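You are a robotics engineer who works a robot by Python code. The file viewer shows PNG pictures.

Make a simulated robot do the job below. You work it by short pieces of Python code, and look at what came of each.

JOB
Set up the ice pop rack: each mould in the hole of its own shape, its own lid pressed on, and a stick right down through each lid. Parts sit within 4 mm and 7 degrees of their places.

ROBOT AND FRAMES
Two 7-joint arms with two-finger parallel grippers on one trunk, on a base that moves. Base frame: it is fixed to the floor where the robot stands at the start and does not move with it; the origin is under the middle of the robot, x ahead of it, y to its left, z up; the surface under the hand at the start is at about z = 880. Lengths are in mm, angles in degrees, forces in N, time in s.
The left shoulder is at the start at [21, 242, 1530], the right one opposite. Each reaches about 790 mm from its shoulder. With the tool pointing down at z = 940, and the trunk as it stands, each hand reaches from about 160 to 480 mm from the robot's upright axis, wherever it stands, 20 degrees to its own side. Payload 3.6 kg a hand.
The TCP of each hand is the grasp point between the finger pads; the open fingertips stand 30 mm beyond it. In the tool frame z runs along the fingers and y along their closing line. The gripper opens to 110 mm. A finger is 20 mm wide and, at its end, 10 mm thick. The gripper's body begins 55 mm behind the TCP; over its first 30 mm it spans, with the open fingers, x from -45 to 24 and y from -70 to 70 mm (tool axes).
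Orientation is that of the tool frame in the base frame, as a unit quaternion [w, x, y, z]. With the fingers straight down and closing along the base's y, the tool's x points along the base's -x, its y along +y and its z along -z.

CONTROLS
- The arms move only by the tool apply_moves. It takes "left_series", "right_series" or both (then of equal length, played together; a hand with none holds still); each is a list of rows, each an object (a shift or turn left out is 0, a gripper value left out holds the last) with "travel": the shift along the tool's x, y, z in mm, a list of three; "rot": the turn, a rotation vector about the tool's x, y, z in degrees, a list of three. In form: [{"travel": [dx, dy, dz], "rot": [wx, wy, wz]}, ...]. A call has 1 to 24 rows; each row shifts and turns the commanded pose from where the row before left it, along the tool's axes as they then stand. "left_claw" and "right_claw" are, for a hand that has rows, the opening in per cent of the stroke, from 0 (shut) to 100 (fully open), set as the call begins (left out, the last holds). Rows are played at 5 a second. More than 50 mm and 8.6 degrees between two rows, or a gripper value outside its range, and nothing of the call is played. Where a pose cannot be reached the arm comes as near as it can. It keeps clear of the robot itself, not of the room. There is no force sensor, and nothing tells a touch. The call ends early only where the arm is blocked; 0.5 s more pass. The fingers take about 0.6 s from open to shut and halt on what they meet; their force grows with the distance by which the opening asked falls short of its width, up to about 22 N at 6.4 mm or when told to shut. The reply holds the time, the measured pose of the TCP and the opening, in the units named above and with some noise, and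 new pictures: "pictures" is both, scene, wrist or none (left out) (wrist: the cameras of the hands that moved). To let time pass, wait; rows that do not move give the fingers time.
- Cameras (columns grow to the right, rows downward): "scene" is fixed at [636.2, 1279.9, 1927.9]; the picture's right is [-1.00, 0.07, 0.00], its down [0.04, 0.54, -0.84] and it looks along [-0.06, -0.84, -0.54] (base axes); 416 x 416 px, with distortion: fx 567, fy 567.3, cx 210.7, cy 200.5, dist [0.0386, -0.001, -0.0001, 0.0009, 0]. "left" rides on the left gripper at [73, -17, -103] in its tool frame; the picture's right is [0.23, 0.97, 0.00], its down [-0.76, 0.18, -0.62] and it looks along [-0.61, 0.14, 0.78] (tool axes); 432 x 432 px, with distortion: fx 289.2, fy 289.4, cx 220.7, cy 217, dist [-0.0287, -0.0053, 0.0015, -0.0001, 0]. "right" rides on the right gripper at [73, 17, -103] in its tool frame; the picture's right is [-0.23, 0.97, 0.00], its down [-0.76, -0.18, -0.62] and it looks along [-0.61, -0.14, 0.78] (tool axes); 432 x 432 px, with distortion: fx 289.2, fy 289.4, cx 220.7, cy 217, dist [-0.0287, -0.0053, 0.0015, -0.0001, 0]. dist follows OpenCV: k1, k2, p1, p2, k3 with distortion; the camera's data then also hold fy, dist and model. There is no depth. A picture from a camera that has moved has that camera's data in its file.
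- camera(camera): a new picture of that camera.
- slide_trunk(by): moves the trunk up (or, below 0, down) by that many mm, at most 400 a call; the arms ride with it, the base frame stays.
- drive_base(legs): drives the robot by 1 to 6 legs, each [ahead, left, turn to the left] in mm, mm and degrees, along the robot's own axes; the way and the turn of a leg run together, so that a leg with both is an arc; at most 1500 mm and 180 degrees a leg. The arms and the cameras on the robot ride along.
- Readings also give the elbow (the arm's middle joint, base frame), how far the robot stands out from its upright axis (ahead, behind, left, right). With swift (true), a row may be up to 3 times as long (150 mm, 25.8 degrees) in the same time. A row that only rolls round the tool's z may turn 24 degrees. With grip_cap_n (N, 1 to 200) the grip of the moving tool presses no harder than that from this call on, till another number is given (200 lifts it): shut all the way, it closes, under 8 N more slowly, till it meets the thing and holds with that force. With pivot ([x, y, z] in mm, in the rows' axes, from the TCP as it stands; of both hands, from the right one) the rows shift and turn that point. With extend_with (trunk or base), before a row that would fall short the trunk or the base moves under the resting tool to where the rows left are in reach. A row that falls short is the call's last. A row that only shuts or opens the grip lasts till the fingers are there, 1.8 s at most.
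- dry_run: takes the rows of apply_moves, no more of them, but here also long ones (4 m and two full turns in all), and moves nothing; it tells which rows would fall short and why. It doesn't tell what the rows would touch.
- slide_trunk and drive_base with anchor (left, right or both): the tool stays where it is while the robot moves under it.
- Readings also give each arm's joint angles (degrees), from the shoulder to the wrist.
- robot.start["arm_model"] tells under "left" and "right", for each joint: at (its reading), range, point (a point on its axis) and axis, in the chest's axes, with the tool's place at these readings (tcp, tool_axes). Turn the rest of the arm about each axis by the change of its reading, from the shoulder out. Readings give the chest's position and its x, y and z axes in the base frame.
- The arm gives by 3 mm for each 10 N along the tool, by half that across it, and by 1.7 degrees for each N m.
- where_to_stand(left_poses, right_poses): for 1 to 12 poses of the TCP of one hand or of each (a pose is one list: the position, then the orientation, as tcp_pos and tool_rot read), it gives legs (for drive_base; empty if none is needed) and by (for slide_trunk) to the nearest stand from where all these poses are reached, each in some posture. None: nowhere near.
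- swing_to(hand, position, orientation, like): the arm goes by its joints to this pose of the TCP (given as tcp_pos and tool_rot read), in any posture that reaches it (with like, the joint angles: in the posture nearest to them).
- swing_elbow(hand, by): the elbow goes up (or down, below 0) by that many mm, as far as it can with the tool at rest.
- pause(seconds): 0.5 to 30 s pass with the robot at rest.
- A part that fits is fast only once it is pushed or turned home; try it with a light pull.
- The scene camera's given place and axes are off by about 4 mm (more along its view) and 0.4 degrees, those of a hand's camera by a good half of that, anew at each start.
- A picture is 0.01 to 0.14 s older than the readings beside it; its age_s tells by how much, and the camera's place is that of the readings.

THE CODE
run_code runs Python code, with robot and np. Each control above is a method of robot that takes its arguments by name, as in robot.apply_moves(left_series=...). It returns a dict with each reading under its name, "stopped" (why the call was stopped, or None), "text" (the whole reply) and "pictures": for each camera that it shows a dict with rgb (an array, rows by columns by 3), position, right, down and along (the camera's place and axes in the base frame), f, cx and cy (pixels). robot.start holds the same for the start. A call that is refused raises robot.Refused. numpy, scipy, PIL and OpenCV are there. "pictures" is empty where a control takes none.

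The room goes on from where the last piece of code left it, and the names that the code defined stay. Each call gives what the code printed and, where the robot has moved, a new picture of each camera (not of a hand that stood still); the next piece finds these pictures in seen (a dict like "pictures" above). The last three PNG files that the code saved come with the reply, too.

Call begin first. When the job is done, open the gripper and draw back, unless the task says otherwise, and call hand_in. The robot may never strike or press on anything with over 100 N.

Request:
begin()

```text
The code runs in /workdir/runs/start0.
time: 0.0
left_tcp_pos: [404.2, 79.5, 1135.2]
left_tool_rot: [-0.001, 0.0, 1.0, 0.0]
left_grip_width: 109.8
left_joint angles: [19.6, -6.9, -22.8, 90.9, 59.5, -145.2, 82.2]
left_elbow: [148.0, 195.1, 1244.8]
right_tcp_pos: [410.9, -281.1, 1219.6]
right_tool_rot: [0.0, 0.0, 1.0, 0.0]
right_grip_width: 110.3
right_joint angles: [82.5, 55.2, -102.3, 105.8, -125.1, 87.3, -153.1]
right_elbow: [221.8, -482.4, 1493.4]
trunk travel left (down, up): [-643.0, 120.0]
robot x, y, heading: [3.0, -4.6, 0.1]
stands out: [465.0, 285.0, 301.0, 553.0]
chest position: [0.8, 0.1, 1530.9]
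chest axes: [[1.0, 0.0, -0.0037], [0.0, 1.0, 0.0001], [0.0037, -0.0001, 1.0]]
at 0 s; pictures: scene, right, left
```

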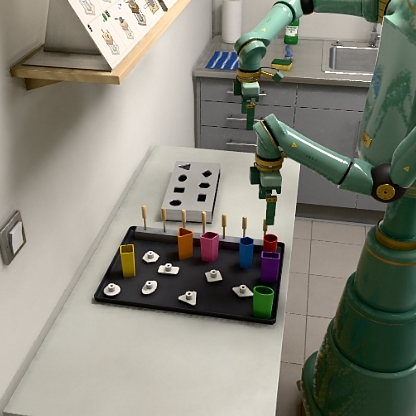

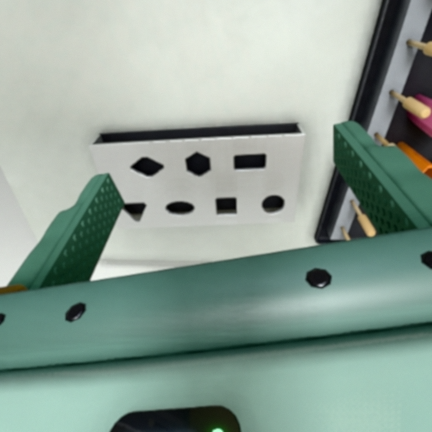

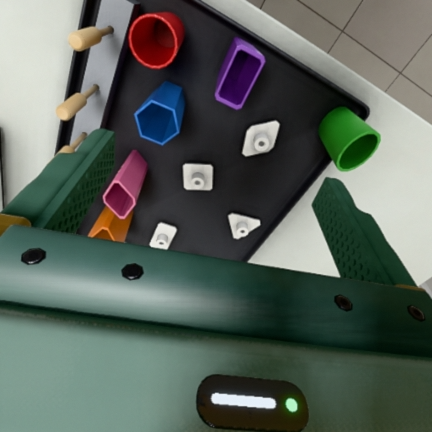

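```python
import numpy as np, cv2, json
from PIL import Image
st=robot.start
print(st.keys())
for k,v in st['pictures'].items():
    print(k,{kk:(vv if kk!='rgb' else vv.shape) for kk,vv in v.items()})
print(st['arm_model'])
def up(img,name,s=3,box=None):
    im=Image.fromarray(img)
    if box: im=im.crop(box)
    im=im.resize((int(im.width*s),int(im.height*s)),Image.BICUBIC); im.save(name)
up(st['pictures']['scene']['rgb'],'a.png',5,(80,140,310,340))
up(st['pictures']['left']['rgb'],'b.png',2.5)
up(st['pictures']['right']['rgb'],'c.png',2.5)
```

```text
dict_keys(['stopped', 'text', 'time', 'left_tcp_pos', 'left_tool_rot', 'left_grip_width', 'left_joint angles', 'left_elbow', 'right_tcp_pos', 'right_tool_rot', 'right_grip_width', 'right_joint angles', 'right_elbow', 'trunk travel left (down, up)', 'robot x, y, heading', 'stands out', 'chest position', 'chest axes', 'pictures', 'arm_model'])
scene {'position': array([ 636.2, 1279.9, 1927.9]), 'right': array([-0.9975,  0.0701,  0.    ]), 'down': array([ 0.038 ,  0.5406, -0.8404]), 'along': array([-0.059 , -0.8384, -0.5419]), 'f': 567.0, 'cx': 210.7, 'cy': 200.5, 'fy': 567.3, 'dist': array([ 0.0386, -0.001 , -0.0001,  0.0009,  0.    ]), 'model': 'radial', 'age_s': 0.05, 'rgb': (416, 416, 3)}
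right {'position': array([ 335.9, -264.6, 1322.9]), 'right': array([2.267e-01, 9.739e-01, 3.000e-04]), 'down': array([ 0.7621, -0.1777,  0.6225]), 'along': array([ 0.6064, -0.141 , -0.7825]), 'f': 289.2, 'cx': 220.7, 'cy': 217.0, 'fy': 289.4, 'dist': array([-0.0287, -0.0053,  0.0015, -0.0001,  0.    ]), 'model': 'radial', 'age_s': 0.031, 'rgb': (432, 432, 3)}
left {'position': array([ 330.7,   62.7, 1236.6]), 'right': array([-0.2273,  0.9739,  0.0016]), 'down': array([0.7625, 0.177 , 0.6223]), 'along': array([ 0.6057,  0.1426, -0.7828]), 'f': 289.2, 'cx': 220.7, 'cy': 217.0, 'fy': 289.4, 'dist': array([-0.0287, -0.0053,  0.0015, -0.0001,  0.    ]), 'model': 'radial', 'age_s': 0.03, 'rgb': (432, 432, 3)}
{'left': {'at': [19.6, -6.86, -22.78, 90.92, 59.46, -145.22, 82.22], 'range': [[-66.0, 170.0], [-23.0, 147.0], [-147.0, 147.0], [2.0, 144.0], [-164.0, 164.0], [-164.0, 164.0], [-172.0, 172.0]], 'point': [[19.4, 173.9, 0.2], [19.4, 241.9, 0.2], [50.6, 230.7, -87.3], [148.3, 193.4, -281.3], [236.6, 154.5, -274.4], [402.5, 79.7, -202.3], [402.7, 79.7, -257.3]], 'axis': [[0.0, -1.0, 0.0001], [0.942, 0.0, 0.3357], [-0.3333, 0.1195, 0.9352], [-0.4016, -0.9154, -0.0261], [-0.8475, 0.3823, -0.3682], [-0.8594, -0.1178, 0.4975], [-0.003, -0.0003, 1.0]], 'slides': [False, False, False, False, False, False, False], 'tcp': [403.1, 79.7, -392.3], 'tool_axes': [[-1.0, -0.0004, -0.003], [-0.0004, 1.0, 0.0003], [0.003, 0.0003, -1.0]]}, 'right': {'at': [82.53, 55.22, -102.33, 105.8, -125.1, 87.29, -153.07], 'range': [[-66.0, 170.0], [-23.0, 147.0], [-147.0, 147.0], [2.0, 144.0], [-164.0, 164.0], [-164.0, 164.0], [-172.0, 172.0]], 'point': [[19.4, -173.5, 0.3], [19.4, -241.5, 0.3], [72.4, -318.4, -6.6], [218.3, -481.5, -31.9], [294.2, -430.1, -62.7], [408.8, -281.3, -118.2], [408.9, -281.3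, -173.2]], 'axis': [[0.0, -1.0, 0.0001], [-0.1296, -0.0001, -0.9916], [0.5656, -0.8214, -0.0738], [0.3005, 0.1219, 0.946], [0.585, 0.7598, -0.2837], [-0.3907, 0.7718, -0.5017], [0.0035, -0.0002, -1.0]], 'slides': [False, False, False, False, False, False, False], 'tcp': [409.4, -281.3, -308.2], 'tool_axes': [[-1.0, -0.0004, -0.0035], [-0.0004, 1.0, -0.0002], [0.0035, -0.0002, -1.0]]}}
at 0 s; pictures: a.png, b.png, c.png
```

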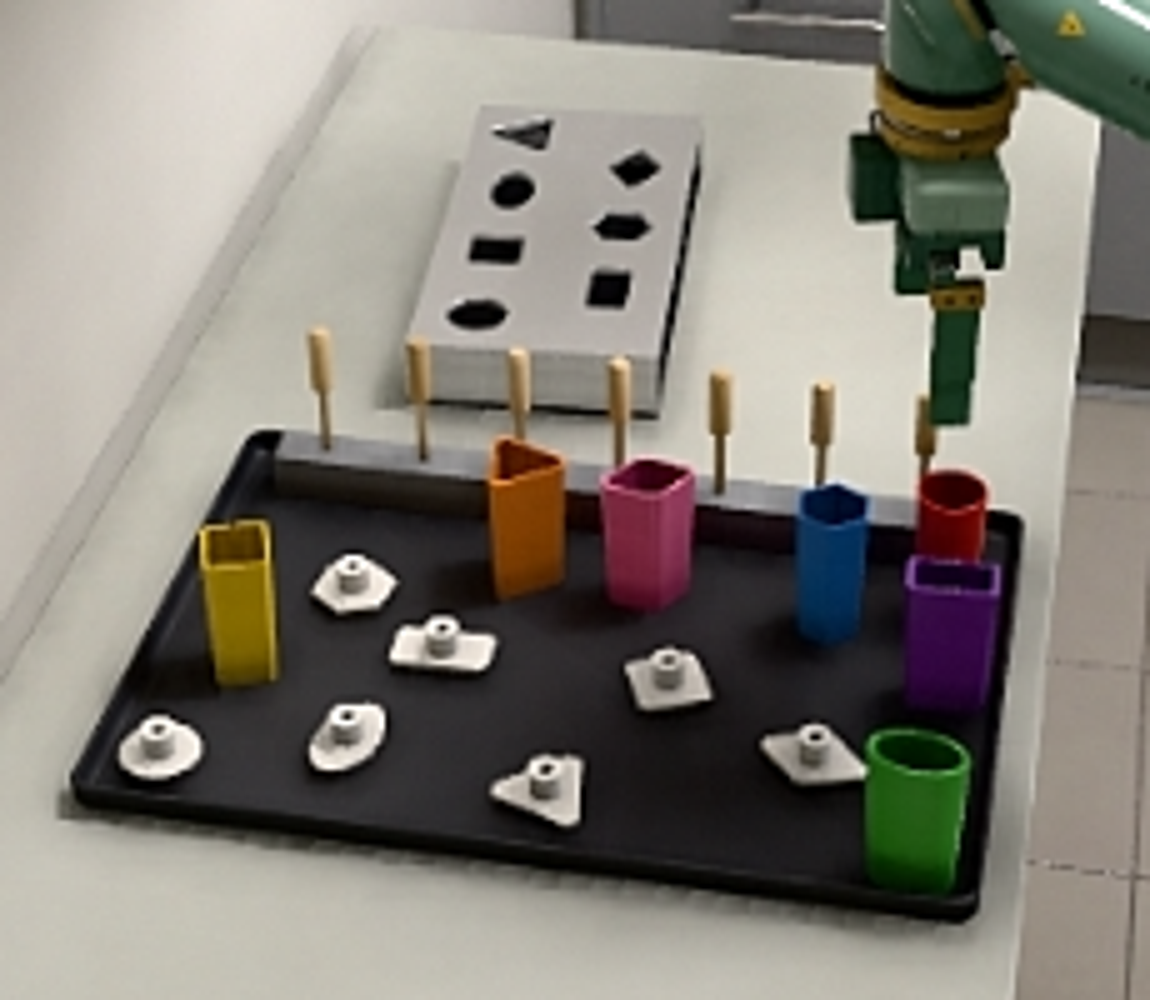

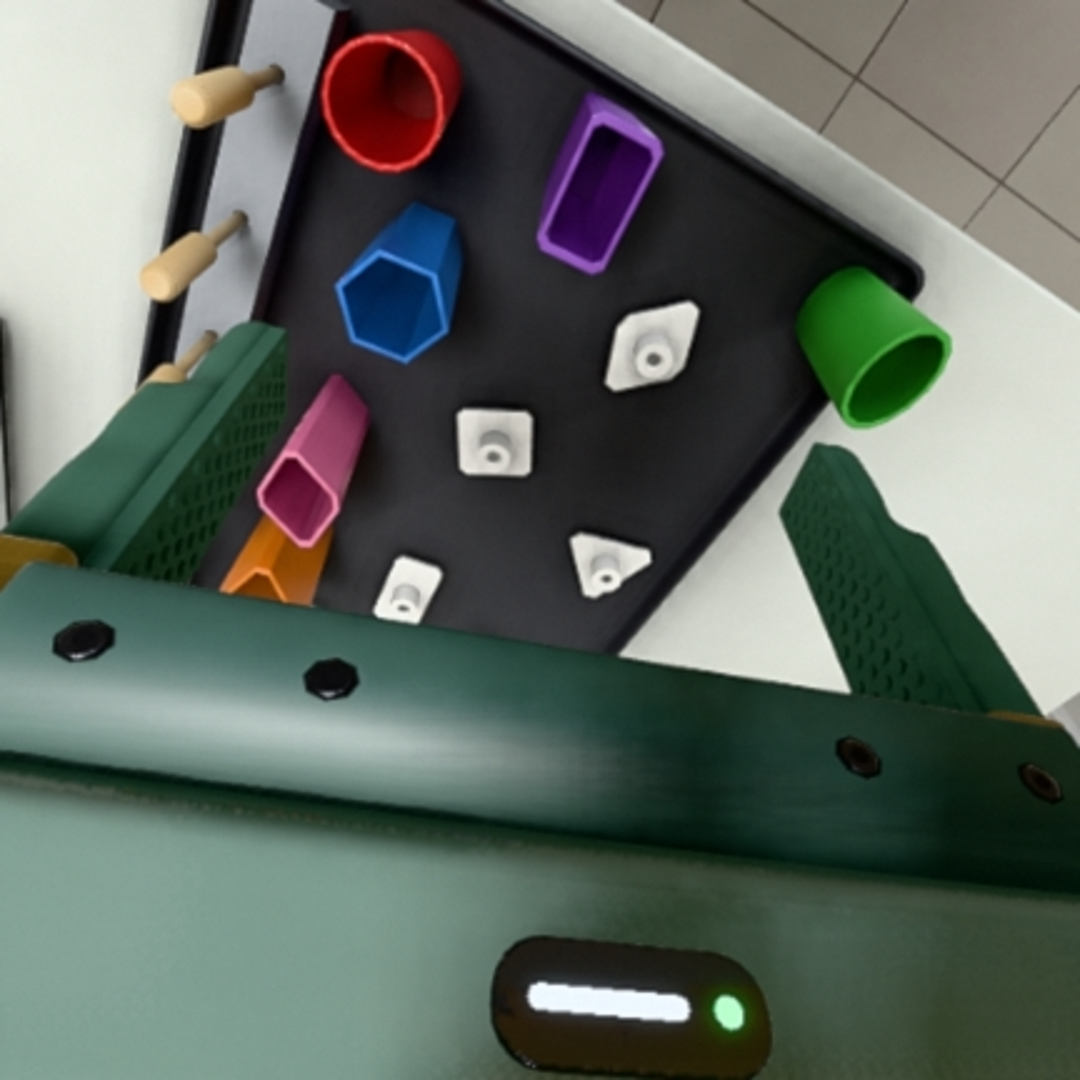

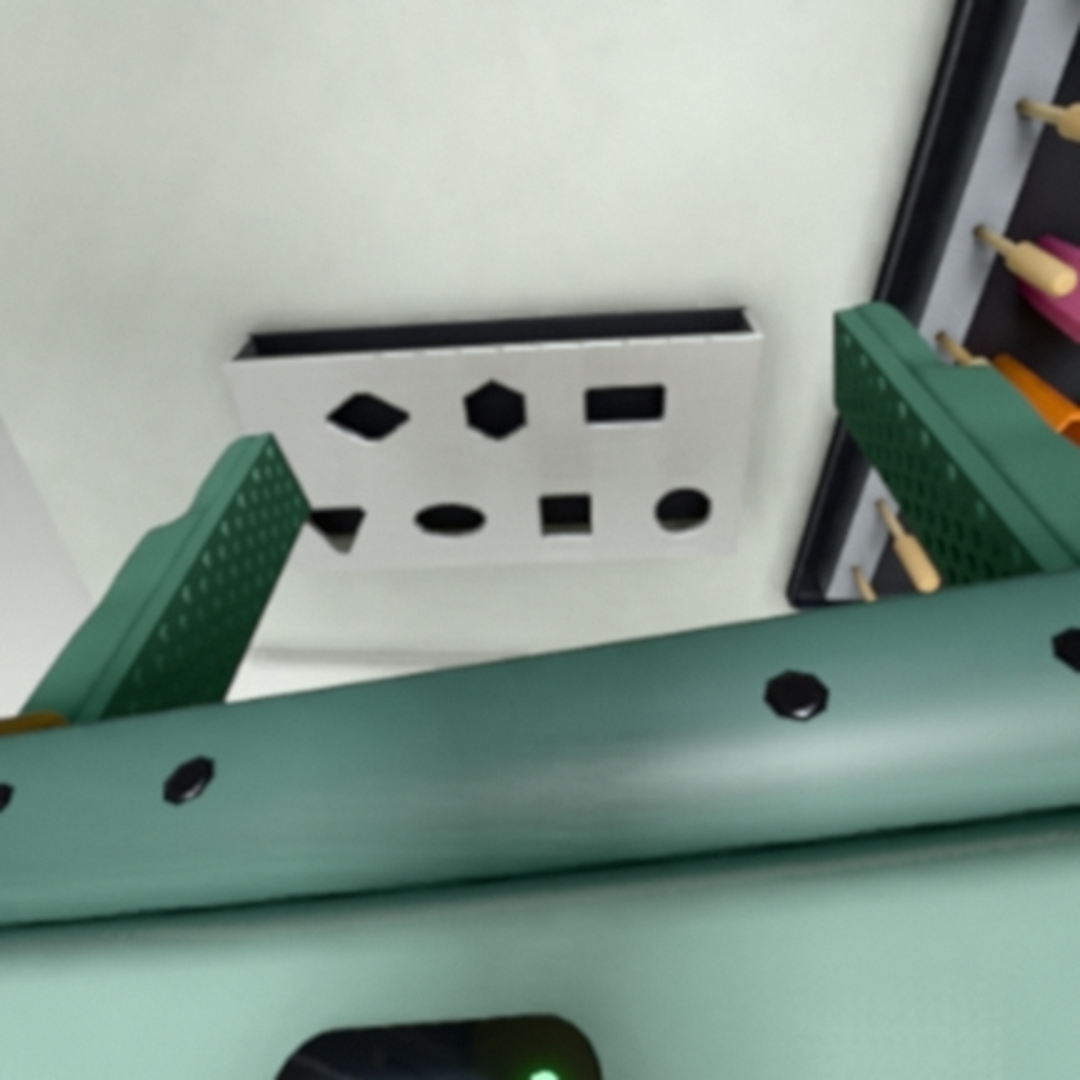

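```python
from scipy.spatial.transform import Rotation as Rot
from scipy.optimize import least_squares
def Kd(p):
    return np.array([[p['f'],0,p['cx']],[0,p['fy'],p['cy']],[0,0,1.]]),np.array(p['dist'],float)
def camR(p):
    R=np.array([p['right'],p['down'],p['along']]).T
    u,s,vt=np.linalg.svd(R); return u@vt
def ray(p,uv):
    K,d=Kd(p); uv=np.array(uv,float).reshape(-1,1,2)
    n=cv2.undistortPoints(uv,K,d).reshape(-1,2)
    r=np.c_[n,np.ones(len(n))]@camR(p).T
    return r/np.linalg.norm(r,axis=1)[:,None]
def onz(p,uv,z):
    r=ray(p,uv); o=np.array(p['position'])
    return o+r*((z-o[2])/r[:,2])[:,None]
def proj(p,X):
    K,d=Kd(p); X=np.array(X,float).reshape(-1,3)
    Xc=(X-p['position'])@camR(p)
    x=Xc[:,0]/Xc[:,2]; y=Xc[:,1]/Xc[:,2]; r2=x*x+y*y
    rad=1+d[0]*r2+d[1]*r2*r2+d[4]*r2**3
    xd=x*rad+2*d[2]*x*y+d[3]*(r2+2*x*x); yd=y*rad+d[2]*(r2+2*y*y)+2*d[3]*x*y
    return np.c_[K[0,0]*xd+K[0,2],K[1,1]*yd+K[1,2]]
def tri(obs):
    A=np.zeros((3,3));b=np.zeros(3)
    for p,uv in obs:
        r=ray(p,uv)[0]; M=np.eye(3)-np.outer(r,r); A+=M; b+=M@p['position']
    X=np.linalg.solve(A,b)
    return X,[np.round(proj(p,X)[0]-uv,1) for p,uv in obs]
np.set_printoptions(precision=2,suppress=True,linewidth=160)
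S0=st['pictures']['scene'];L0=st['pictures']['left'];R0=st['pictures']['right']
s=lambda x,y:(80+(x+.5)/5-.5,140+(y+.5)/5-.5)
l=lambda x,y:((x+.5)/2.5-.5,(y+.5)/2.5-.5)
for n,a,b in [('red',(953,487),(385,102)),('blue',(833,500),(393,305)),('purple',(953,573),(600,198)),('green',(917,752),(895,380)),('pink',(648,477),(298,497)),('sqlid',(668,655),(492,456)),('dialid',(814,732),(653,358)),('trilid',(545,764),(606,579)),('rectlid',(442,626),(404,602)),('stick6',(823,386),(157,283))]:
    print(n,tri([(S0,s(*a)),(L0,l(*b))]))
for n,a,b in [('dia',(635,167),(368,416)),('hex',(622,226),(495,408)),('rect',(608,289),(625,403)),('ell',(513,189),(450,519)),('sq',(496,249),(566,514)),('circ',(477,313),(683,510))]:
    print(n,tri([(S0,s(*a)),(R0,l(*b))]))
for n,a in [('yellow',(235,540)),('orange',(525,458))]: print(n,onz(S0,s(*a),960))
for n,a in [('rndlid',(158,724)),('elllid',(346,711)),('hexlid',(352,564))]: print(n,onz(S0,s(*a),905))
for n,a in [('stick1',(318,330)),('stick7',(925,398))]: print(n,onz(S0,s(*a),980))
up(S0['rgb'],'a.png',4,(0,0,220,140))
```

```text
red (array([376.06,  18.01, 981.22]), [array([1.7, 0.6]), array([-2.9,  6.1])])
blue (array([442.95,  24.92, 978.17]), [array([2.2, 1.3]), array([-4.3,  6.4])])
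purple (array([388.06,  90.51, 978.49]), [array([1.5, 0.4]), array([-2.8,  4.7])])
green (array([427.18, 223.99, 972.63]), [array([1.7, 0.5]), array([-2.9,  3.5])])
pink (array([544.75, -10.95, 970.5 ]), [array([1.7, 2. ]), array([-4.4,  5. ])])
sqlid (array([538.92,  74.71, 913.13]), [array([2. , 1.5]), array([-3.2,  4.3])])
dialid (array([466.03, 140.86, 913.45]), [array([2. , 0.9]), array([-2.8,  4. ])])
trilid (array([609.99, 157.11, 911.41]), [array([2.1, 1.8]), array([-2.9,  3.8])])
rectlid (array([663.09,  38.35, 907.36]), [array([2.1, 2.6]), array([-3.9,  4.6])])
stick6 (array([ 441.47,  -48.73, 1003.52]), [array([1.7, 1.6]), array([-5.3,  6.3])])
dia (array([ 524.11, -425.12,  934.5 ]), [array([1.9, 1.3]), array([-0.6,  5.2])])
hex (array([ 537.41, -348.34,  933.65]), [array([2. , 1.3]), array([-0.7,  5.4])])
rect (array([ 551.45, -270.87,  933.75]), [array([2. , 1.2]), array([-0.8,  5.2])])
ell (array([ 610.52, -401.43,  933.45]), [array([1.7, 1.5]), array([-0.9,  4.5])])
sq (array([ 623.89, -323.63,  933.87]), [array([1.7, 1.5]), array([-0.8,  4.4])])
circ (array([ 637.83, -246.28,  934.33]), [array([1.8, 1.4]), array([-0.8,  4.3])])
yellow [[781.88   7.73 960.  ]]
orange [[618.1  -58.67 960.  ]]
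rndlid [[822.75  96.   905.  ]]
elllid [[721.62  92.68 905.  ]]
hexlid [[720.95 -36.72 905.  ]]
stick1 [[ 739.9  -172.39  980.  ]]
stick7 [[382.47 -74.53 980.  ]]
at 0 s; pictures: a.png
```

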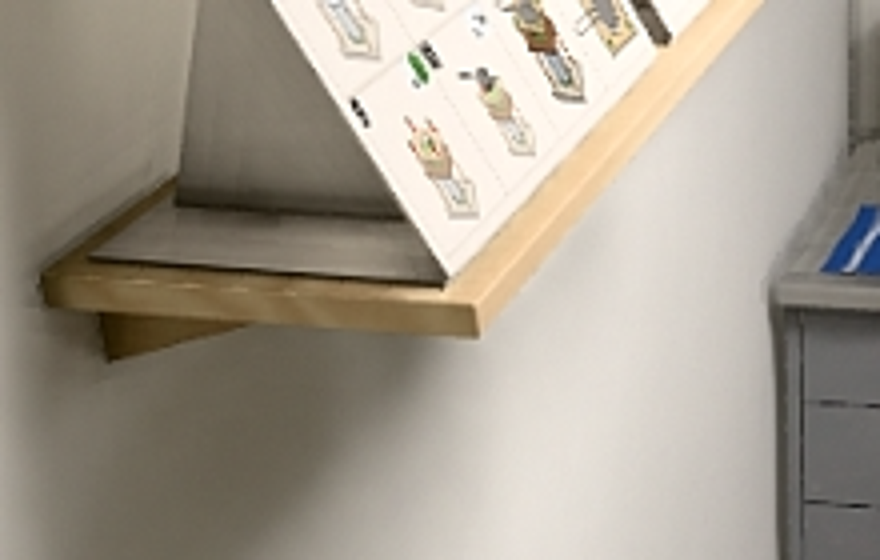

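```python
import time
for i in range(5):
    r=robot.camera(camera='left'); p=r['pictures']['left']
    print(r.get('time'),r.get('left_tcp_pos'),r.get('left_tool_rot'),p['position'],p['along'],p['age_s'])
print(r['text'])
def q2R(q): return Rot.from_quat([q[1],q[2],q[3],q[0]]).as_matrix()
def R2q(R):
    q=Rot.from_matrix(R).as_quat(); return [float(q[3]),float(q[0]),float(q[1]),float(q[2])]
RD=np.diag([-1.,1,-1])
def Rz(a): return Rot.from_euler('z',a,degrees=True).as_matrix()
def down(yaw=0,tilt=0):
    # yaw about base z ; tilt about tool y (positive: fingers point forward)
    return Rz(yaw)@Rot.from_euler('y',-tilt,degrees=True).as_matrix()@RD
def pose(p,R): return [float(x) for x in p]+R2q(R)
for P in ([[822,96,915]],[[822,96,915],[640,-246,1050]],[[822,96,915],[600,-480,1050]],[[376,18,980],[600,-480,1050]],[[376,18,980],[822,96,915]]):
    print(P,robot.where_to_stand(left_poses=[pose(p,down(0)) for p in P])['text'])
    print(P,'R',robot.where_to_stand(right_poses=[pose(p,down(0)) for p in P])['text'])
```

```text
None None None [ 330.7   62.7 1236.6] [ 0.61  0.14 -0.78] 0.03
None None None [ 330.7   62.7 1236.6] [ 0.61  0.14 -0.78] 0.03
None None None [ 330.7   62.7 1236.6] [ 0.61  0.14 -0.78] 0.03
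None None None [ 330.7   62.7 1236.6] [ 0.61  0.14 -0.78] 0.03
None None None [ 330.7   62.7 1236.6] [ 0.61  0.14 -0.78] 0.03
taken
[[822, 96, 915]] legs: [[75.0, 75.0, 0.0], [0.0, 0.0, -60.0]]
by: -400.0
[[822, 96, 915]] R legs: [[75.0, 75.0, 0.0], [0.0, 0.0, 60.0]]
by: -500.0
[[822, 96, 915], [640, -246, 1050]] legs: [[75.0, 75.0, 0.0], [0.0, 0.0, -60.0]]
by: -400.0
[[822, 96, 915], [640, -246, 1050]] R legs: [[75.0, 75.0, 0.0], [0.0, 0.0, 60.0]]
by: -500.0
[[822, 96, 915], [600, -480, 1050]] legs: [[75.0, 75.0, 0.0], [0.0, 0.0, -90.0]]
by: -400.0
[[822, 96, 915], [600, -480, 1050]] R legs: [[75.0, 75.0, 0.0], [0.0, 0.0, 60.0]]
by: -300.0
[[376, 18, 980], [600, -480, 1050]] legs: [[0.0, -375.0, 0.0], [0.0, 0.0, -30.0]]
by: -400.0
[[376, 18, 980], [600, -480, 1050]] R legs: [[75.0, -75.0, 0.0]]
by: -400.0
[[376, 18, 980], [822, 96, 915]] legs: [[75.0, 225.0, 0.0], [0.0, 0.0, -60.0]]
by: -500.0
[[376, 18, 980], [822, 96, 915]] R legs: [[150.0, 375.0, 0.0], [0.0, 0.0, 30.0]]
by: -500.0
at 0 s; pictures: scene
```

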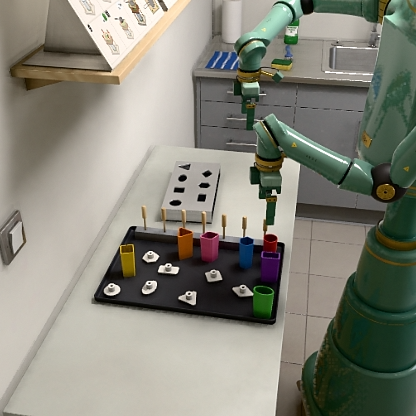

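```python
print('edge',onz(S0,[(299,165),(292,235),(283,330),(276,414)],880))
print('back',onz(S0,[(153,147),(4,412)],880))
print('edge L',onz(L0,[l(620,0),l(1080,315)],880))
print('base',onz(S0,[(298,385),(305,415),(312,360)],20))
for z in (1300,1400,1500): print('shelf',z,onz(S0,[(119,76),(11,68),(190,0)],z))
am=st['arm_model']
def fk(side,q):
    m=am[side]; T=np.eye(4); pts=[]
    for i in range(7):
        a=np.array(m['axis'][i]);a/=np.linalg.norm(a);p=np.array(m['point'][i])
        pts.append((T@np.r_[p,1])[:3])
        R=Rot.from_rotvec(a*np.radians(q[i]-m['at'][i])).as_matrix()
        M=np.eye(4);M[:3,:3]=R;M[:3,3]=p-R@p;T=T@M
    E=np.eye(4);E[:3,:3]=np.array(m['tool_axes']).T;E[:3,3]=m['tcp']
    return T@E,np.array(pts)
T,pts=fk('left',[0,0,0,2,0,0,0]);print(T,pts)
T,pts=fk('right',[0,0,0,2,0,0,0]);print(T,pts)
r=robot.pause(seconds=0.5);print(r['text'])
r=robot.pause(seconds=0.5);print(r['text'])
```

```text
edge [[ 172.75 -564.19  880.  ]
 [ 283.65 -125.89  880.  ]
 [ 383.11  270.36  880.  ]
 [ 441.87  511.28  880.  ]]
back [[ 724.37 -750.3   880.  ]
 [1024.15  463.47  880.  ]]
edge L [[330.2   90.88 880.  ]
 [399.33 357.32 880.  ]]
base [[ 168.86 -250.23   20.  ]
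 [ 170.48 -107.75   20.  ]
 [  82.25 -376.18   20.  ]]
shelf 1300 [[  800.57  -418.08  1300.  ]
 [ 1145.89  -509.38  1300.  ]
 [  544.52 -1348.42  1300.  ]]
shelf 1400 [[ 774.39 -147.66 1400.  ]
 [1064.72 -224.42 1400.  ]
 [ 559.12 -929.83 1400.  ]]
shelf 1500 [[ 748.21  122.76 1500.  ]
 [ 983.55   60.54 1500.  ]
 [ 573.72 -511.24 1500.  ]]
[[  -1.     -0.      0.04   36.5 ]
 [  -0.      1.     -0.    241.84]
 [  -0.04   -0.     -1.   -790.54]
 [   0.      0.      0.      1.  ]] [[  19.4   173.9     0.2 ]
 [  19.4   241.9     0.2 ]
 [  19.44  241.88  -93.37]
 [  48.67  241.88 -311.81]
 [  22.82  241.9  -405.03]
 [  29.78  241.87 -600.65]
 [  31.74  241.9  -655.62]]
[[  -1.     -0.      0.04   36.51]
 [  -0.      1.     -0.   -241.51]
 [  -0.04   -0.     -1.   -790.45]
 [   0.      0.      0.      1.  ]] [[  19.4  -173.5     0.3 ]
 [  19.39 -241.5     0.31]
 [  19.45 -241.48  -93.34]
 [  48.71 -241.53 -311.68]
 [  22.8  -241.48 -404.85]
 [  29.68 -241.46 -600.57]
 [  31.7  -241.52 -655.54]]
time: 0.5
left_tcp_pos: [404.2, 79.5, 1135.1]
left_tool_rot: [-0.001, 0.0, 1.0, 0.0]
left_grip_width: 109.8
left_joint angles: [19.6, -6.8, -22.8, 90.9, 59.5, -145.2, 82.2]
left_elbow: [148.0, 195.1, 1244.8]
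right_tcp_pos: [410.8, -281.1, 1219.6]
right_tool_rot: [0.0, 0.0, 1.0, 0.0]
right_grip_width: 110.3
right_joint angles: [82.5, 55.2, -102.3, 105.8, -125.1, 87.3, -153.1]
right_elbow: [221.8, -482.4, 1493.4]
trunk travel left (down, up): [-643.0, 120.0]
robot x, y, heading: [3.0, -4.6, 0.1]
stands out: [465.0, 285.0, 301.0, 552.0]
chest position: [0.8, 0.1, 1530.9]
chest axes: [[1.0, 0.0, -0.0037], [0.0, 1.0, 0.0001], [0.0037, -0.0001, 1.0]]
time: 1.0
left_tcp_pos: [404.2, 79.5, 1135.2]
left_tool_rot: [-0.001, 0.0, 1.0, 0.0]
left_grip_width: 109.8
left_joint angles: [19.6, -6.9, -22.8, 90.9, 59.5, -145.2, 82.2]
left_elbow: [148.0, 195.1, 1244.8]
right_tcp_pos: [410.9, -281.1, 1219.6]
right_tool_rot: [0.0, 0.0, 1.0, 0.0]
right_grip_width: 110.3
right_joint angles: [82.5, 55.2, -102.3, 105.8, -125.1, 87.3, -153.1]
right_elbow: [221.8, -482.4, 1493.4]
trunk travel left (down, up): [-643.0, 120.0]
robot x, y, heading: [3.0, -4.6, 0.1]
stands out: [465.0, 285.0, 301.0, 553.0]
chest position: [0.8, 0.1, 1530.9]
chest axes: [[1.0, 0.0, -0.0037], [0.0, 1.0, 0.0001], [0.0037, -0.0001, 1.0]]
at 1 s; pictures: scene
```

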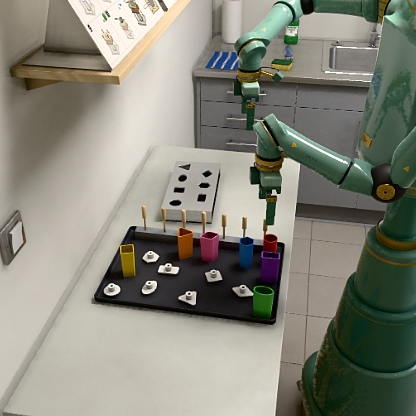

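```python
import pickle,os
LOG=[]   # all left pictures with poses
last={'r':r}
def meas(r=None,side='left'):
    r=r or last['r']
    return np.array(r[side+'_tcp_pos'],float),q2R(r[side+'_tool_rot'])
CMD={'left':meas(r,'left'),'right':meas(r,'right')}
def rows_between(p0,R0_,p1,R1,step=30,astep=8):
    rv=Rot.from_matrix(R0_.T@R1).as_rotvec()
    n=int(max(1,np.ceil(np.linalg.norm(p1-p0)/step),np.ceil(np.degrees(np.linalg.norm(rv))/astep)))
    rows=[];R=R0_.copy()
    for i in range(n):
        rows.append({'travel':[float(x) for x in R.T@((p1-p0)/n)],'rot':[float(x) for x in np.degrees(rv/n)]})
        R=R@Rot.from_rotvec(rv/n).as_matrix()
    return rows
def yawof(R):
    x=-R[:,0]; return np.degrees(np.arctan2(x[1],x[0]))
def status(r=None,side='left'):
    r=r or last['r'];p,R=meas(r,side);pc,Rc=CMD[side]
    e=np.degrees(Rot.from_matrix(R@Rc.T).as_rotvec())
    print('t%.1f'%r['time'],'pos',p,'yaw %.1f'%yawof(R),'err',p-pc,e,'grip',r[side+'_grip_width'],'q',r[side+'_joint angles'],'elb',r[side+'_elbow'],'STOP:'+str(r['stopped']) if r['stopped'] else '')
def goto(p,R=None,claw=None,step=30,astep=8,side='left',quiet=False,**kw):
    p0,R0_=CMD[side]; p=np.array(p,float); R=R0_ if R is None else R
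    rows=rows_between(p0,R0_,p,R,step,astep)
    while rows:
        a={side+'_series':rows[:24]}; rows=rows[24:]
        if claw is not None: a[side+'_claw']=float(claw)
        r=robot.apply_moves(**a,**kw); last['r']=r
        if r['stopped']: break
    CMD[side]=(p,R)
    if not quiet or r['stopped']: status(r,side)
    if r['stopped']:
        CMD[side]=meas(r,side); print(r['text']); raise RuntimeError('stopped')
    return r
def dry(p,R=None,side='left'):
    p0,R0_=CMD[side]; p=np.array(p,float); R=R0_ if R is None else R
    rows=rows_between(p0,R0_,p,R,100,20)
    return robot.dry_run(**{side+'_series':rows})['text']
def snap(tag=''):
    r=robot.pause(seconds=0.5); last['r']=r
    p=robot.camera(camera='left')['pictures']['left']
    p['tcp']=np.array(r['left_tcp_pos']);p['q']=r['left_tool_rot'];p['tag']=tag;p['grip']=r['left_grip_width'];p['joints']=r['left_joint angles'];p['id']=len(LOG)
    LOG.append(p); return p
p=snap('start')
goto([404,80,1180],down(0))
p=snap('s1');status()
print(dry([430,200,1200],down(0)))
print(dry([500,80,1200],down(0)))
```

```text
t3.4 pos [ 401.7   78.8 1179.1] yaw -0.0 err [-2.3 -1.2 -0.9] [0.   0.11 0.  ] grip 109.8 q [44.6, 18.6, -60.0, 96.3, 94.3, -129.5, 107.5] elb [243.9, 318.6, 1324.0] 
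t3.9 pos [ 401.6   78.6 1179.4] yaw 0.0 err [-2.4 -1.4 -0.6] [0.11 0.11 0.  ] grip 109.8 q [44.7, 18.6, -60.0, 96.3, 94.4, -129.5, 107.6] elb [243.9, 318.6, 1324.0] 
every row is in reach
every row is in reach
at 4 s; pictures: scene, left
```

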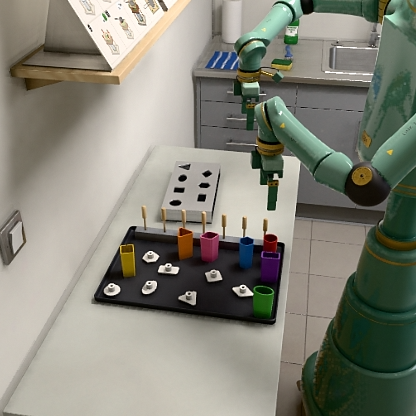

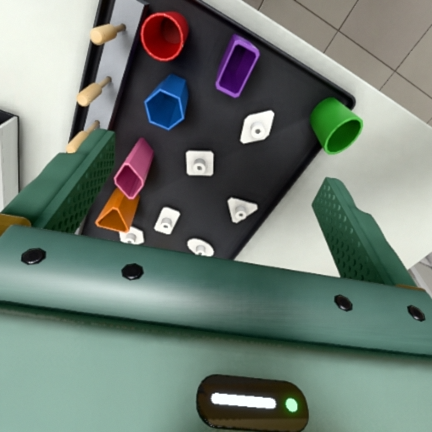

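```python
for i in range(3): goto([404,80,1180])
for d in ([1,0,0],[2,0,0],[3,0,0],[3,1,0],[3,2,0],[3,1,0],[3,0,0],[2,0,0],[1,0,0],[0,0,0],[0,0,1],[0,0,-1],[20,0,0],[0,0,0],[0,20,0],[0,0,0]):
    goto(np.array([404,80,1180.])+d)
print(last['r']['text'])
```

```text
t4.1 pos [ 401.4   78.5 1179.5] yaw -0.0 err [-2.6 -1.5 -0.5] [0.   0.11 0.  ] grip 109.8 q [44.7, 18.6, -60.0, 96.3, 94.4, -129.5, 107.6] elb [243.9, 318.6, 1324.0] 
t4.4 pos [ 401.4   78.4 1179.5] yaw -0.0 err [-2.6 -1.6 -0.5] [0.   0.11 0.  ] grip 109.8 q [44.7, 18.6, -60.0, 96.3, 94.4, -129.5, 107.6] elb [243.9, 318.6, 1324.0] 
t4.7 pos [ 401.4   78.4 1179.5] yaw -0.0 err [-2.6 -1.6 -0.5] [0.   0.11 0.  ] grip 109.8 q [44.7, 18.6, -60.0, 96.3, 94.4, -129.5, 107.6] elb [243.9, 318.6, 1324.0] 
t5.2 pos [ 403.7   81.3 1179.2] yaw -0.0 err [-1.3  1.3 -0.8] [0.   0.11 0.  ] grip 109.8 q [44.8, 18.7, -59.9, 96.0, 94.5, -129.5, 107.3] elb [247.2, 317.6, 1325.1] 
t5.7 pos [ 404.9   78.7 1180.4] yaw -0.0 err [-1.1 -1.3  0.4] [0.   0.11 0.  ] grip 109.8 q [45.0, 18.5, -59.9, 95.7, 94.6, -129.4, 107.1] elb [246.4, 315.7, 1327.5] 
t6.2 pos [ 406.4   80.3 1179.7] yaw -0.0 err [-0.6  0.3 -0.3] [0.   0.11 0.  ] grip 109.8 q [45.0, 18.6, -59.8, 95.6, 94.5, -129.3, 106.9] elb [246.4, 315.7, 1327.5] 
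t6.9 pos [ 406.7   81.9 1180.9] yaw -0.0 err [-0.3  0.9  0.9] [0.   0.11 0.  ] grip 109.8 q [44.9, 18.8, -59.7, 95.8, 94.6, -129.3, 106.8] elb [244.8, 318.8, 1327.2] 
t7.2 pos [ 407.2   81.8 1180.5] yaw -0.0 err [ 0.2 -0.2  0.5] [0.   0.11 0.  ] grip 109.8 q [44.9, 18.8, -59.7, 95.6, 94.4, -129.2, 106.6] elb [245.6, 319.2, 1325.3] 
t7.5 pos [ 407.2   81.8 1180.5] yaw -0.0 err [0.2 0.8 0.5] [0.   0.11 0.  ] grip 109.8 q [44.9, 18.8, -59.7, 95.6, 94.4, -129.2, 106.6] elb [245.6, 319.2, 1325.3] 
t8.1 pos [ 406.3   80.2 1180.7] yaw 0.0 err [-0.7  0.2  0.7] [0.11 0.11 0.  ] grip 109.8 q [45.2, 18.5, -59.8, 95.4, 94.6, -129.3, 106.8] elb [245.9, 318.7, 1325.4] 
t8.6 pos [ 405.8   80.1 1180.3] yaw -0.0 err [-0.2  0.1  0.3] [0.   0.11 0.  ] grip 109.8 q [45.1, 18.5, -59.8, 95.5, 94.5, -129.3, 106.8] elb [245.9, 318.7, 1325.4] 
t9.1 pos [ 403.8   78.2 1180.8] yaw 0.0 err [-1.2 -1.8  0.8] [0.11 0.11 0.  ] grip 109.8 q [45.1, 18.6, -60.0, 95.9, 94.7, -129.5, 107.3] elb [245.9, 318.7, 1325.4] 
t9.6 pos [ 405.1   80.6 1180.2] yaw -0.0 err [1.1 0.6 0.2] [0.   0.11 0.  ] grip 109.8 q [45.0, 18.7, -60.0, 96.1, 94.7, -129.4, 107.3] elb [243.8, 318.0, 1324.7] 
t10.1 pos [ 403.5   79.3 1180.2] yaw -0.0 err [-0.5 -0.7 -0.8] [0.   0.11 0.  ] grip 109.8 q [45.1, 18.8, -60.1, 96.3, 94.9, -129.5, 107.6] elb [247.9, 318.8, 1326.7] 
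t10.7 pos [ 403.8   79.7 1179.6] yaw -0.0 err [-0.2 -0.3  0.6] [0.   0.11 0.  ] grip 109.8 q [44.9, 18.7, -60.1, 96.0, 94.5, -129.3, 107.3] elb [244.5, 318.0, 1325.7] 
t11.4 pos [ 422.6   79.5 1179.2] yaw -0.0 err [-1.4 -0.5 -0.8] [0.   0.11 0.  ] grip 109.8 q [46.3, 17.1, -59.0, 91.3, 93.5, -128.1, 103.4] elb [252.7, 310.0, 1327.8] 
t12.0 pos [ 401.8   80.8 1179.6] yaw -0.0 err [-2.2  0.8 -0.4] [0. 0. 0.] grip 109.8 q [45.1, 19.1, -60.6, 96.4, 94.5, -128.8, 107.4] elb [244.2, 319.5, 1327.5] 
t13.3 pos [ 404.    98.7 1180. ] yaw -0.0 err [ 0.  -1.3  0. ] [0.   0.11 0.  ] grip 109.8 q [44.7, 22.2, -59.7, 98.2, 95.3, -128.3, 105.8] elb [241.9, 335.9, 1324.9] 
t14.0 pos [ 404.7   81.6 1179.4] yaw 0.0 err [ 0.7  1.6 -0.6] [0.11 0.11 0.  ] grip 109.8 q [45.6, 19.3, -61.0, 96.1, 94.7, -128.2, 107.1] elb [249.4, 322.2, 1329.6] 
time: 14.0
left_tcp_pos: [404.7, 81.6, 1179.4]
left_tool_rot: [-0.001, 0.0, 1.0, 0.001]
left_grip_width: 109.8
left_joint angles: [45.6, 19.3, -61.0, 96.1, 94.7, -128.2, 107.1]
left_elbow: [249.4, 322.2, 1329.6]
right_tcp_pos: [411.7, -282.9, 1218.5]
right_tool_rot: [-0.001, 0.0, 1.0, 0.001]
right_grip_width: 110.3
right_joint angles: [82.5, 55.2, -102.3, 105.7, -125.1, 87.2, -153.1]
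right_elbow: [221.8, -482.4, 1493.4]
left joints allow a turn about the tool's z of: [280.0, -60.0]
trunk travel left (down, up): [-643.0, 120.0]
robot x, y, heading: [3.0, -4.6, 0.1]
stands out: [466.0, 285.0, 391.0, 553.0]
chest position: [1.8, -1.2, 1529.7]
chest axes: [[1.0, 0.0, -0.0039], [0.0, 1.0, 0.0008], [0.0039, -0.0008, 1.0]]
at 14 s; pictures: scene
```

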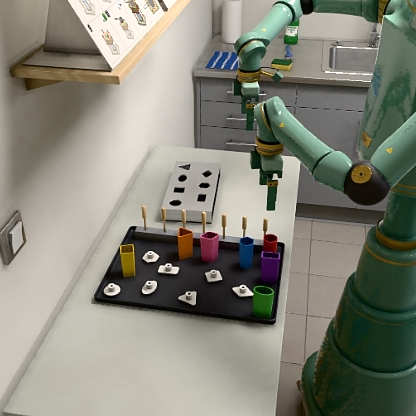

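```python
def gray(p): return cv2.cvtColor(p['rgb'],cv2.COLOR_RGB2GRAY)
ref=snap('rep');g0=gray(ref)
mask=np.zeros((432,432),np.uint8);mask[10:225,125:310]=255;mask[10:160,300:380]=255
f0=cv2.goodFeaturesToTrack(g0,60,0.03,6,mask=mask)
X0=onz(ref,f0[:,0],930)
def trk(p):
    f1,ok,e=cv2.calcOpticalFlowPyrLK(g0,gray(p),f0,None,winSize=(13,13),maxLevel=2)
    X=onz(ref,f1[:,0],930); return -np.median(X-X0,0)[:2]
T0=fk('left',ref['joints'])[0]
for d in ([0,0,0],[1,0,0],[2,0,0],[3,0,0],[3,1,0],[3,2,0],[3,1,0],[3,0,0],[2,0,0],[1,0,0],[0,0,0],[20,0,0],[0,0,0],[-20,0,0],[0,0,0],[0,20,0],[0,0,0],[0,-20,0],[0,0,0],[0,0,-20],[0,0,0]):
    goto(np.array([404,80,1180.])+d,quiet=True);p=snap('rep')
    print(d,'img',trk(p),'read',p['tcp']-[404,80,1180],'fk',fk('left',p['joints'])[0][:3,3]-T0[:3,3],'cam',p['position']-ref['position'],(p['along']-ref['along'])*1e3,last['r']['chest position'])
```

```text
[0, 0, 0] img [0.14 0.39] read [-0.7  1.4  0.2] fk [ 0.39  0.21 -0.33] cam [-0.8  0.  -0.6] [-0.8 -0.1 -0.7] [1.6, -0.3, 1530.5]
[1, 0, 0] img [1.08 0.12] read [ 0.5  0.6 -0.1] fk [ 1.18 -0.03 -0.13] cam [ 1.4 -1.  -0.4] [-1.7 -0.7 -1.5] [1.6, -0.4, 1530.5]
[2, 0, 0] img [ 2.22 -0.18] read [1.8 1.2 1. ] fk [ 2.27 -0.52  0.48] cam [ 2.5  1.5 -0.6] [-0.2 -0.3 -0.2] [1.6, -0.4, 1530.5]
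[3, 0, 0] img [3.3  0.55] read [2.7 1.5 1.4] fk [3.64 0.36 0.15] cam [2.5 1.3 0.5] [-1.8  0.7 -1.3] [1.6, -0.4, 1530.5]
[3, 1, 0] img [2.75 1.43] read [2.8 2.2 0.4] fk [3.44 1.54 0.17] cam [ 1.4  0.8 -0.4] [-1.3 -0.2 -1.1] [1.6, -0.4, 1530.5]
[3, 2, 0] img [2.69 1.38] read [2.7 2.2 0.4] fk [3.24 0.63 0.36] cam [ 1.4  0.8 -0.4] [-1.3 -0.3 -1. ] [1.6, -0.3, 1530.5]
[3, 1, 0] img [2.77 1.4 ] read [2.7 2.2 0.4] fk [3.24 0.63 0.36] cam [ 1.4  0.8 -0.4] [-1.3 -0.3 -1.1] [1.6, -0.4, 1530.5]
[3, 0, 0] img [2.82 0.22] read [2.9 1.2 0.3] fk [3.45 0.02 0.49] cam [ 2.6 -0.6  0.3] [-1.1 -1.3 -1.1] [1.6, -0.3, 1530.5]
[2, 0, 0] img [2.48 0.18] read [2.4 1.1 0.8] fk [ 2.21 -0.71  0.74] cam [ 1.7 -1.   0.1] [0.4 0.2 0.2] [1.6, -0.4, 1530.5]
[1, 0, 0] img [2.   0.15] read [1.1 1.  1.8] fk [ 1.66 -0.59  1.8 ] cam [0.6 0.6 1.3] [-0.4 -0.3 -0.3] [1.6, -0.4, 1530.5]
[0, 0, 0] img [ 0.11 -0.68] read [-0.5 -0.2  2.4] fk [-0.95 -1.8   3.24] cam [-1.4 -0.7  1.2] [ 0.1 -0.2  0.1] [1.9, -1.8, 1528.7]
[20, 0, 0] img [19.21 -0.44] read [18.6  0.1  1.4] fk [19.2  -1.33  3.7 ] cam [19.4 -0.8  1.9] [-0.5  0.2 -0.5] [1.8, -0.6, 1528.6]
[0, 0, 0] img [ 0.33 -0.15] read [-0.4  0.6  2.2] fk [-0.13 -0.41  2.68] cam [-0.3 -0.6  1. ] [-0.7  0.2 -0.5] [1.8, -1.1, 1528.7]
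[-20, 0, 0] img [-19.12   1.09] read [-21.7   1.9   1.9] fk [-21.54   0.54   2.71] cam [-22.6   0.8   1. ] [-0.2 -0.5 -0.3] [1.6, -1.0, 1528.7]
[0, 0, 0] img [-0.93  0.52] read [-0.6  0.7  2.5] fk [-1.47  0.25  1.81] cam [-2.1  1.   2.2] [-0.4 -0.3 -0.5] [2.9, -0.3, 1530.3]
[0, 20, 0] img [-1.02 19.44] read [-2.1 21.5  1.9] fk [-1.67 20.07  2.44] cam [-1.9 20.5  0.8] [-0.6 -2.2 -0.9] [2.0, 0.8, 1530.1]
[0, 0, 0] img [-1.07  0.52] read [-1.   1.8  0.9] fk [-1.33  0.59  0.3 ] cam [-1.6  2.3 -0.2] [-1.5 -1.4 -1.5] [2.0, 0.7, 1530.1]
[0, -20, 0] img [ -0.97 -18.03] read [ -1.1 -18.3   1.1] fk [ -1.38 -20.38   0.73] cam [ -1.9 -19.8   1. ] [-0.6 -0.3 -0.7] [1.7, 0.8, 1530.3]
[0, 0, 0] img [-1.52  0.34] read [-2.3  1.3  0.5] fk [-1.61 -0.71  1.31] cam [-2.1  1.1  1.1] [-1.3 -1.9 -1.3] [0.8, 0.9, 1530.9]
[0, 0, -20] img [-8.78 -1.22] read [ -1.    1.2 -18.3] fk [ -1.13  -0.01 -19.28] cam [ -0.8   1.3 -19.6] [ 0.8 -1.2  0.3] [0.9, 0.4, 1530.9]
[0, 0, 0] img [-1.47 -0.26] read [-2.2  0.1 -0.6] fk [-1.58 -0.54 -0.22] cam [-2.1 -0.8  0.2] [-0.6 -0.4 -0.5] [0.9, 0.4, 1530.9]
at 37 s; pictures: scene
```

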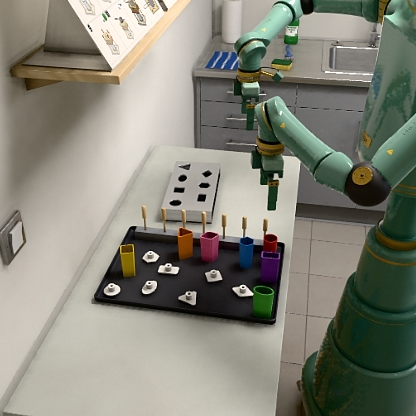

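```python
# right hand: aim camera down/left toward base & counter front
Rr=down(70,-20)
print(dry([180,-480,1150],Rr,'right'))
print(Rr@np.array([-0.61,-0.14,0.78]))
up(robot.camera(camera='scene')['pictures']['scene']['rgb'],'a.png',5,(250,230,416,416))
```

```text
right hand would fall short: row 2, 3, 4 (row 2: joint 3, 7 at its end (1 is at the shoulder); short by 30.0 mm and 7.0 degrees; another posture of the arm reaches the last pose; with extend_with the robot looks for a place from which the rows are in reach)
[ 0.24  0.24 -0.94]
at 37 s; pictures: scene, a.png
```

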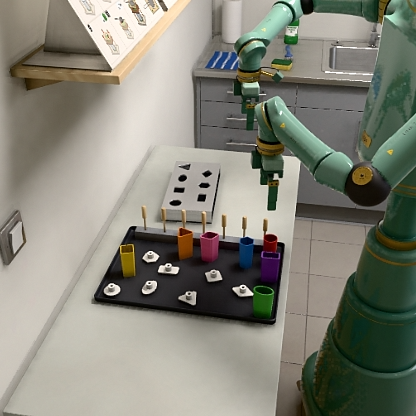

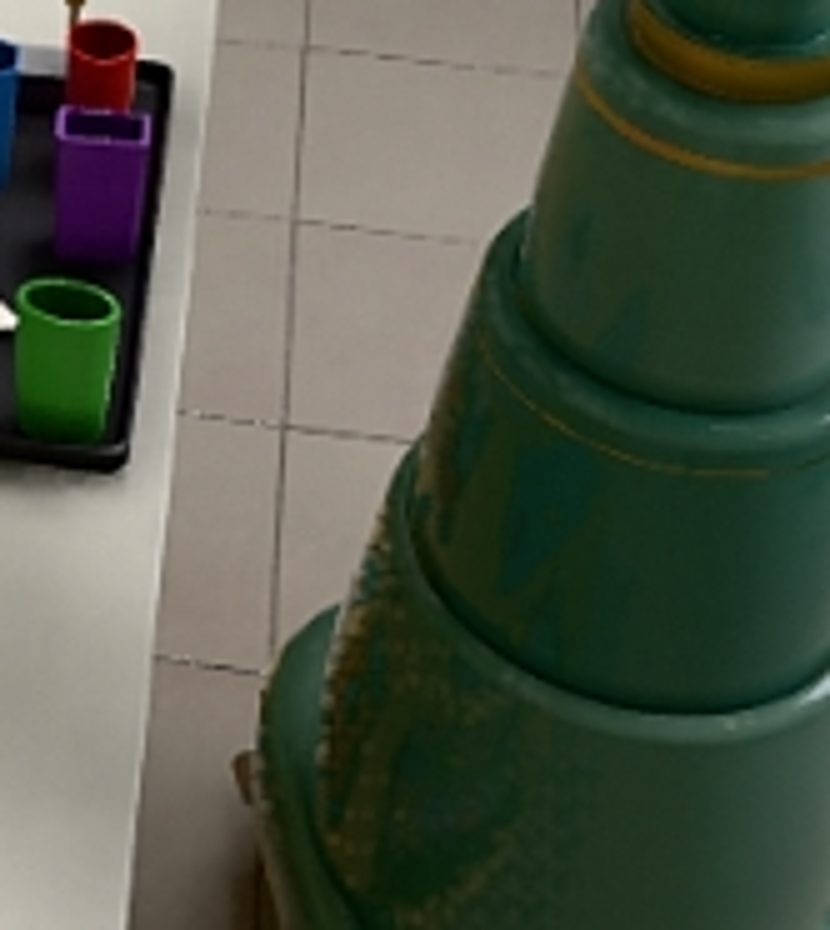

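```python
print(dry([100,560,1100],down(-60,-15)))
goto([330,330,1180],down(-20))
print(dry([100,560,1050],down(-60,0)))
```

```text
every row is in reach
t39.5 pos [ 327.6  331.1 1182.3] yaw -19.9 err [-2.4  1.1  2.3] [-0.04 -0.23  0.08] grip 109.8 q [19.8, 61.7, -37.3, 119.1, 95.1, -110.2, 58.7] elb [97.1, 507.6, 1384.9] 
every row is in reach
at 39 s; pictures: scene, left
```

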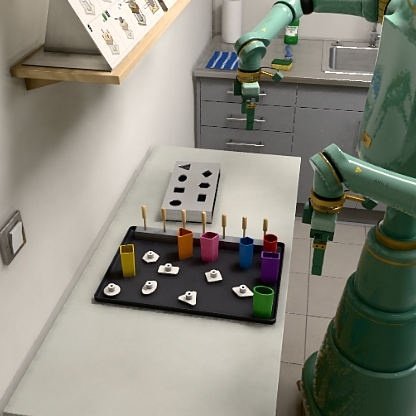

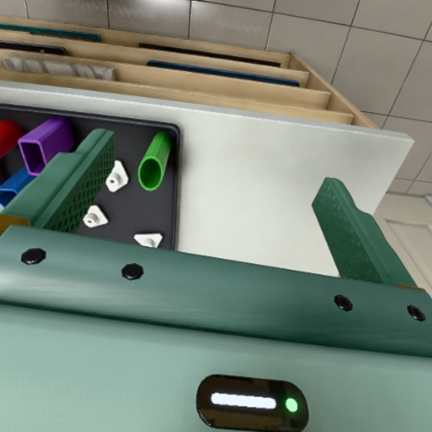

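```python
pa=snap('under')
goto([170,480,1130],down(-55,0))
pb=snap('under')
n_=np.array([0.970,-0.243,0]);t_=np.array([0.243,0.970,0])
X=onz(pa,[(290,52),(100,28),(0,15)],0);print(X,X@n_)
up(pa['rgb'],'a.png',2.5,(0,0,432,260));up(pb['rgb'],'b.png',2.5,(0,0,432,260))
```

```text
t42.0 pos [ 168.6  482.4 1130.8] yaw -55.2 err [-1.4  2.4  0.8] [ 0.05 -0.15 -0.18] grip 109.8 q [-15.0, 104.2, -47.8, 120.1, 70.3, -34.0, -4.1] elb [55.6, 552.2, 1579.2] 
[[ 477.82  590.32    0.  ]
 [ 309.5  -125.66    0.  ]
 [ 213.22 -486.72    0.  ]] [320.04 330.75 325.1 ]
at 42 s; pictures: scene, left, a.png, b.png
```

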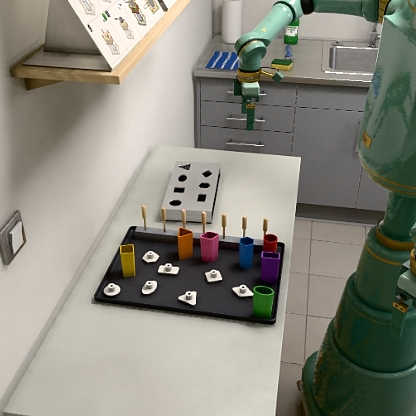

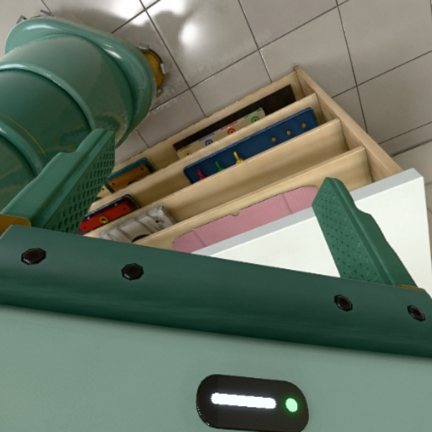

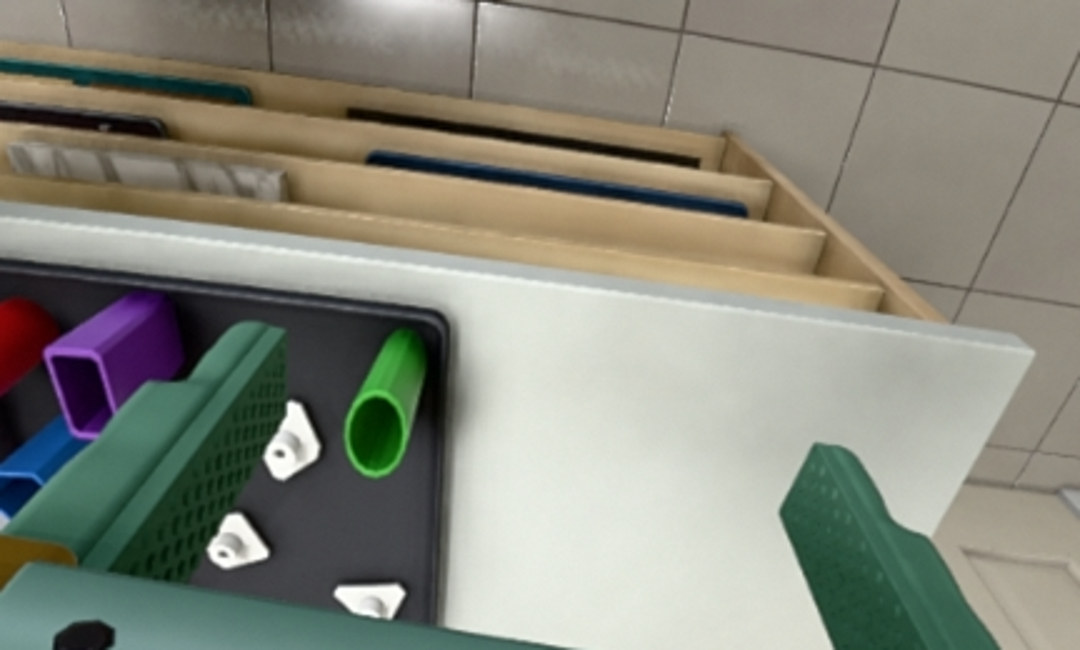

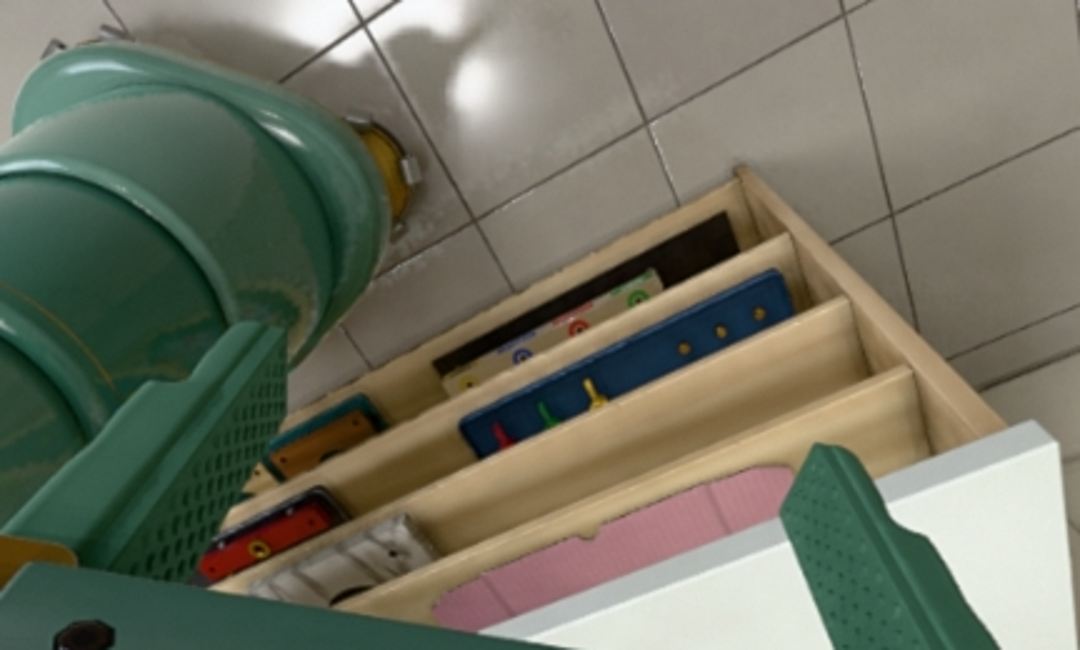

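```python
for z in (60,100): 
    X=onz(pb,[l(425,170),l(400,238),l(360,115),l(50,40),l(110,28)],z);print(z,X,np.linalg.norm(X[:,:2],axis=1))
X=onz(pb,[l(740,165),l(370,372)],0);print(X@n_)
print(tri([(pa,l(728,130)),(pb,l(740,165))]))
print(dry([100,540,1150],down(-150,20)));print(dry([100,540,1150],down(60,20)))
goto([100,540,1150],down(-130,15));pc=snap('behind')
```

```text
60 [[ 157.81  241.17   60.  ]
 [ 197.36  139.36   60.  ]
 [  46.45  226.57   60.  ]
 [-304.35  -12.89   60.  ]
 [-253.18   60.26   60.  ]] [288.22 241.6  231.28 304.62 260.26]
100 [[ 156.28  251.11  100.  ]
 [ 194.49  152.77  100.  ]
 [  48.72  237.    100.  ]
 [-290.12    5.7   100.  ]
 [-240.7    76.36  100.  ]] [295.78 247.31 241.96 290.18 252.53]
[322.39 336.77]
(array([477.92, 594.23,   6.12]), [array([0.4, 0.5]), array([-0.6, -0.1])])
every row is in reach
every row is in reach
t44.9 pos [  98.1  539.2 1150.2] yaw -130.1 err [-1.9 -0.8  0.2] [-0.12 -0.23  0.01] grip 109.8 q [2.7, 108.6, -71.5, 107.3, 128.1, -37.1, -141.4] elb [28.3, 547.6, 1603.5]
at 45 s; pictures: scene, left
```

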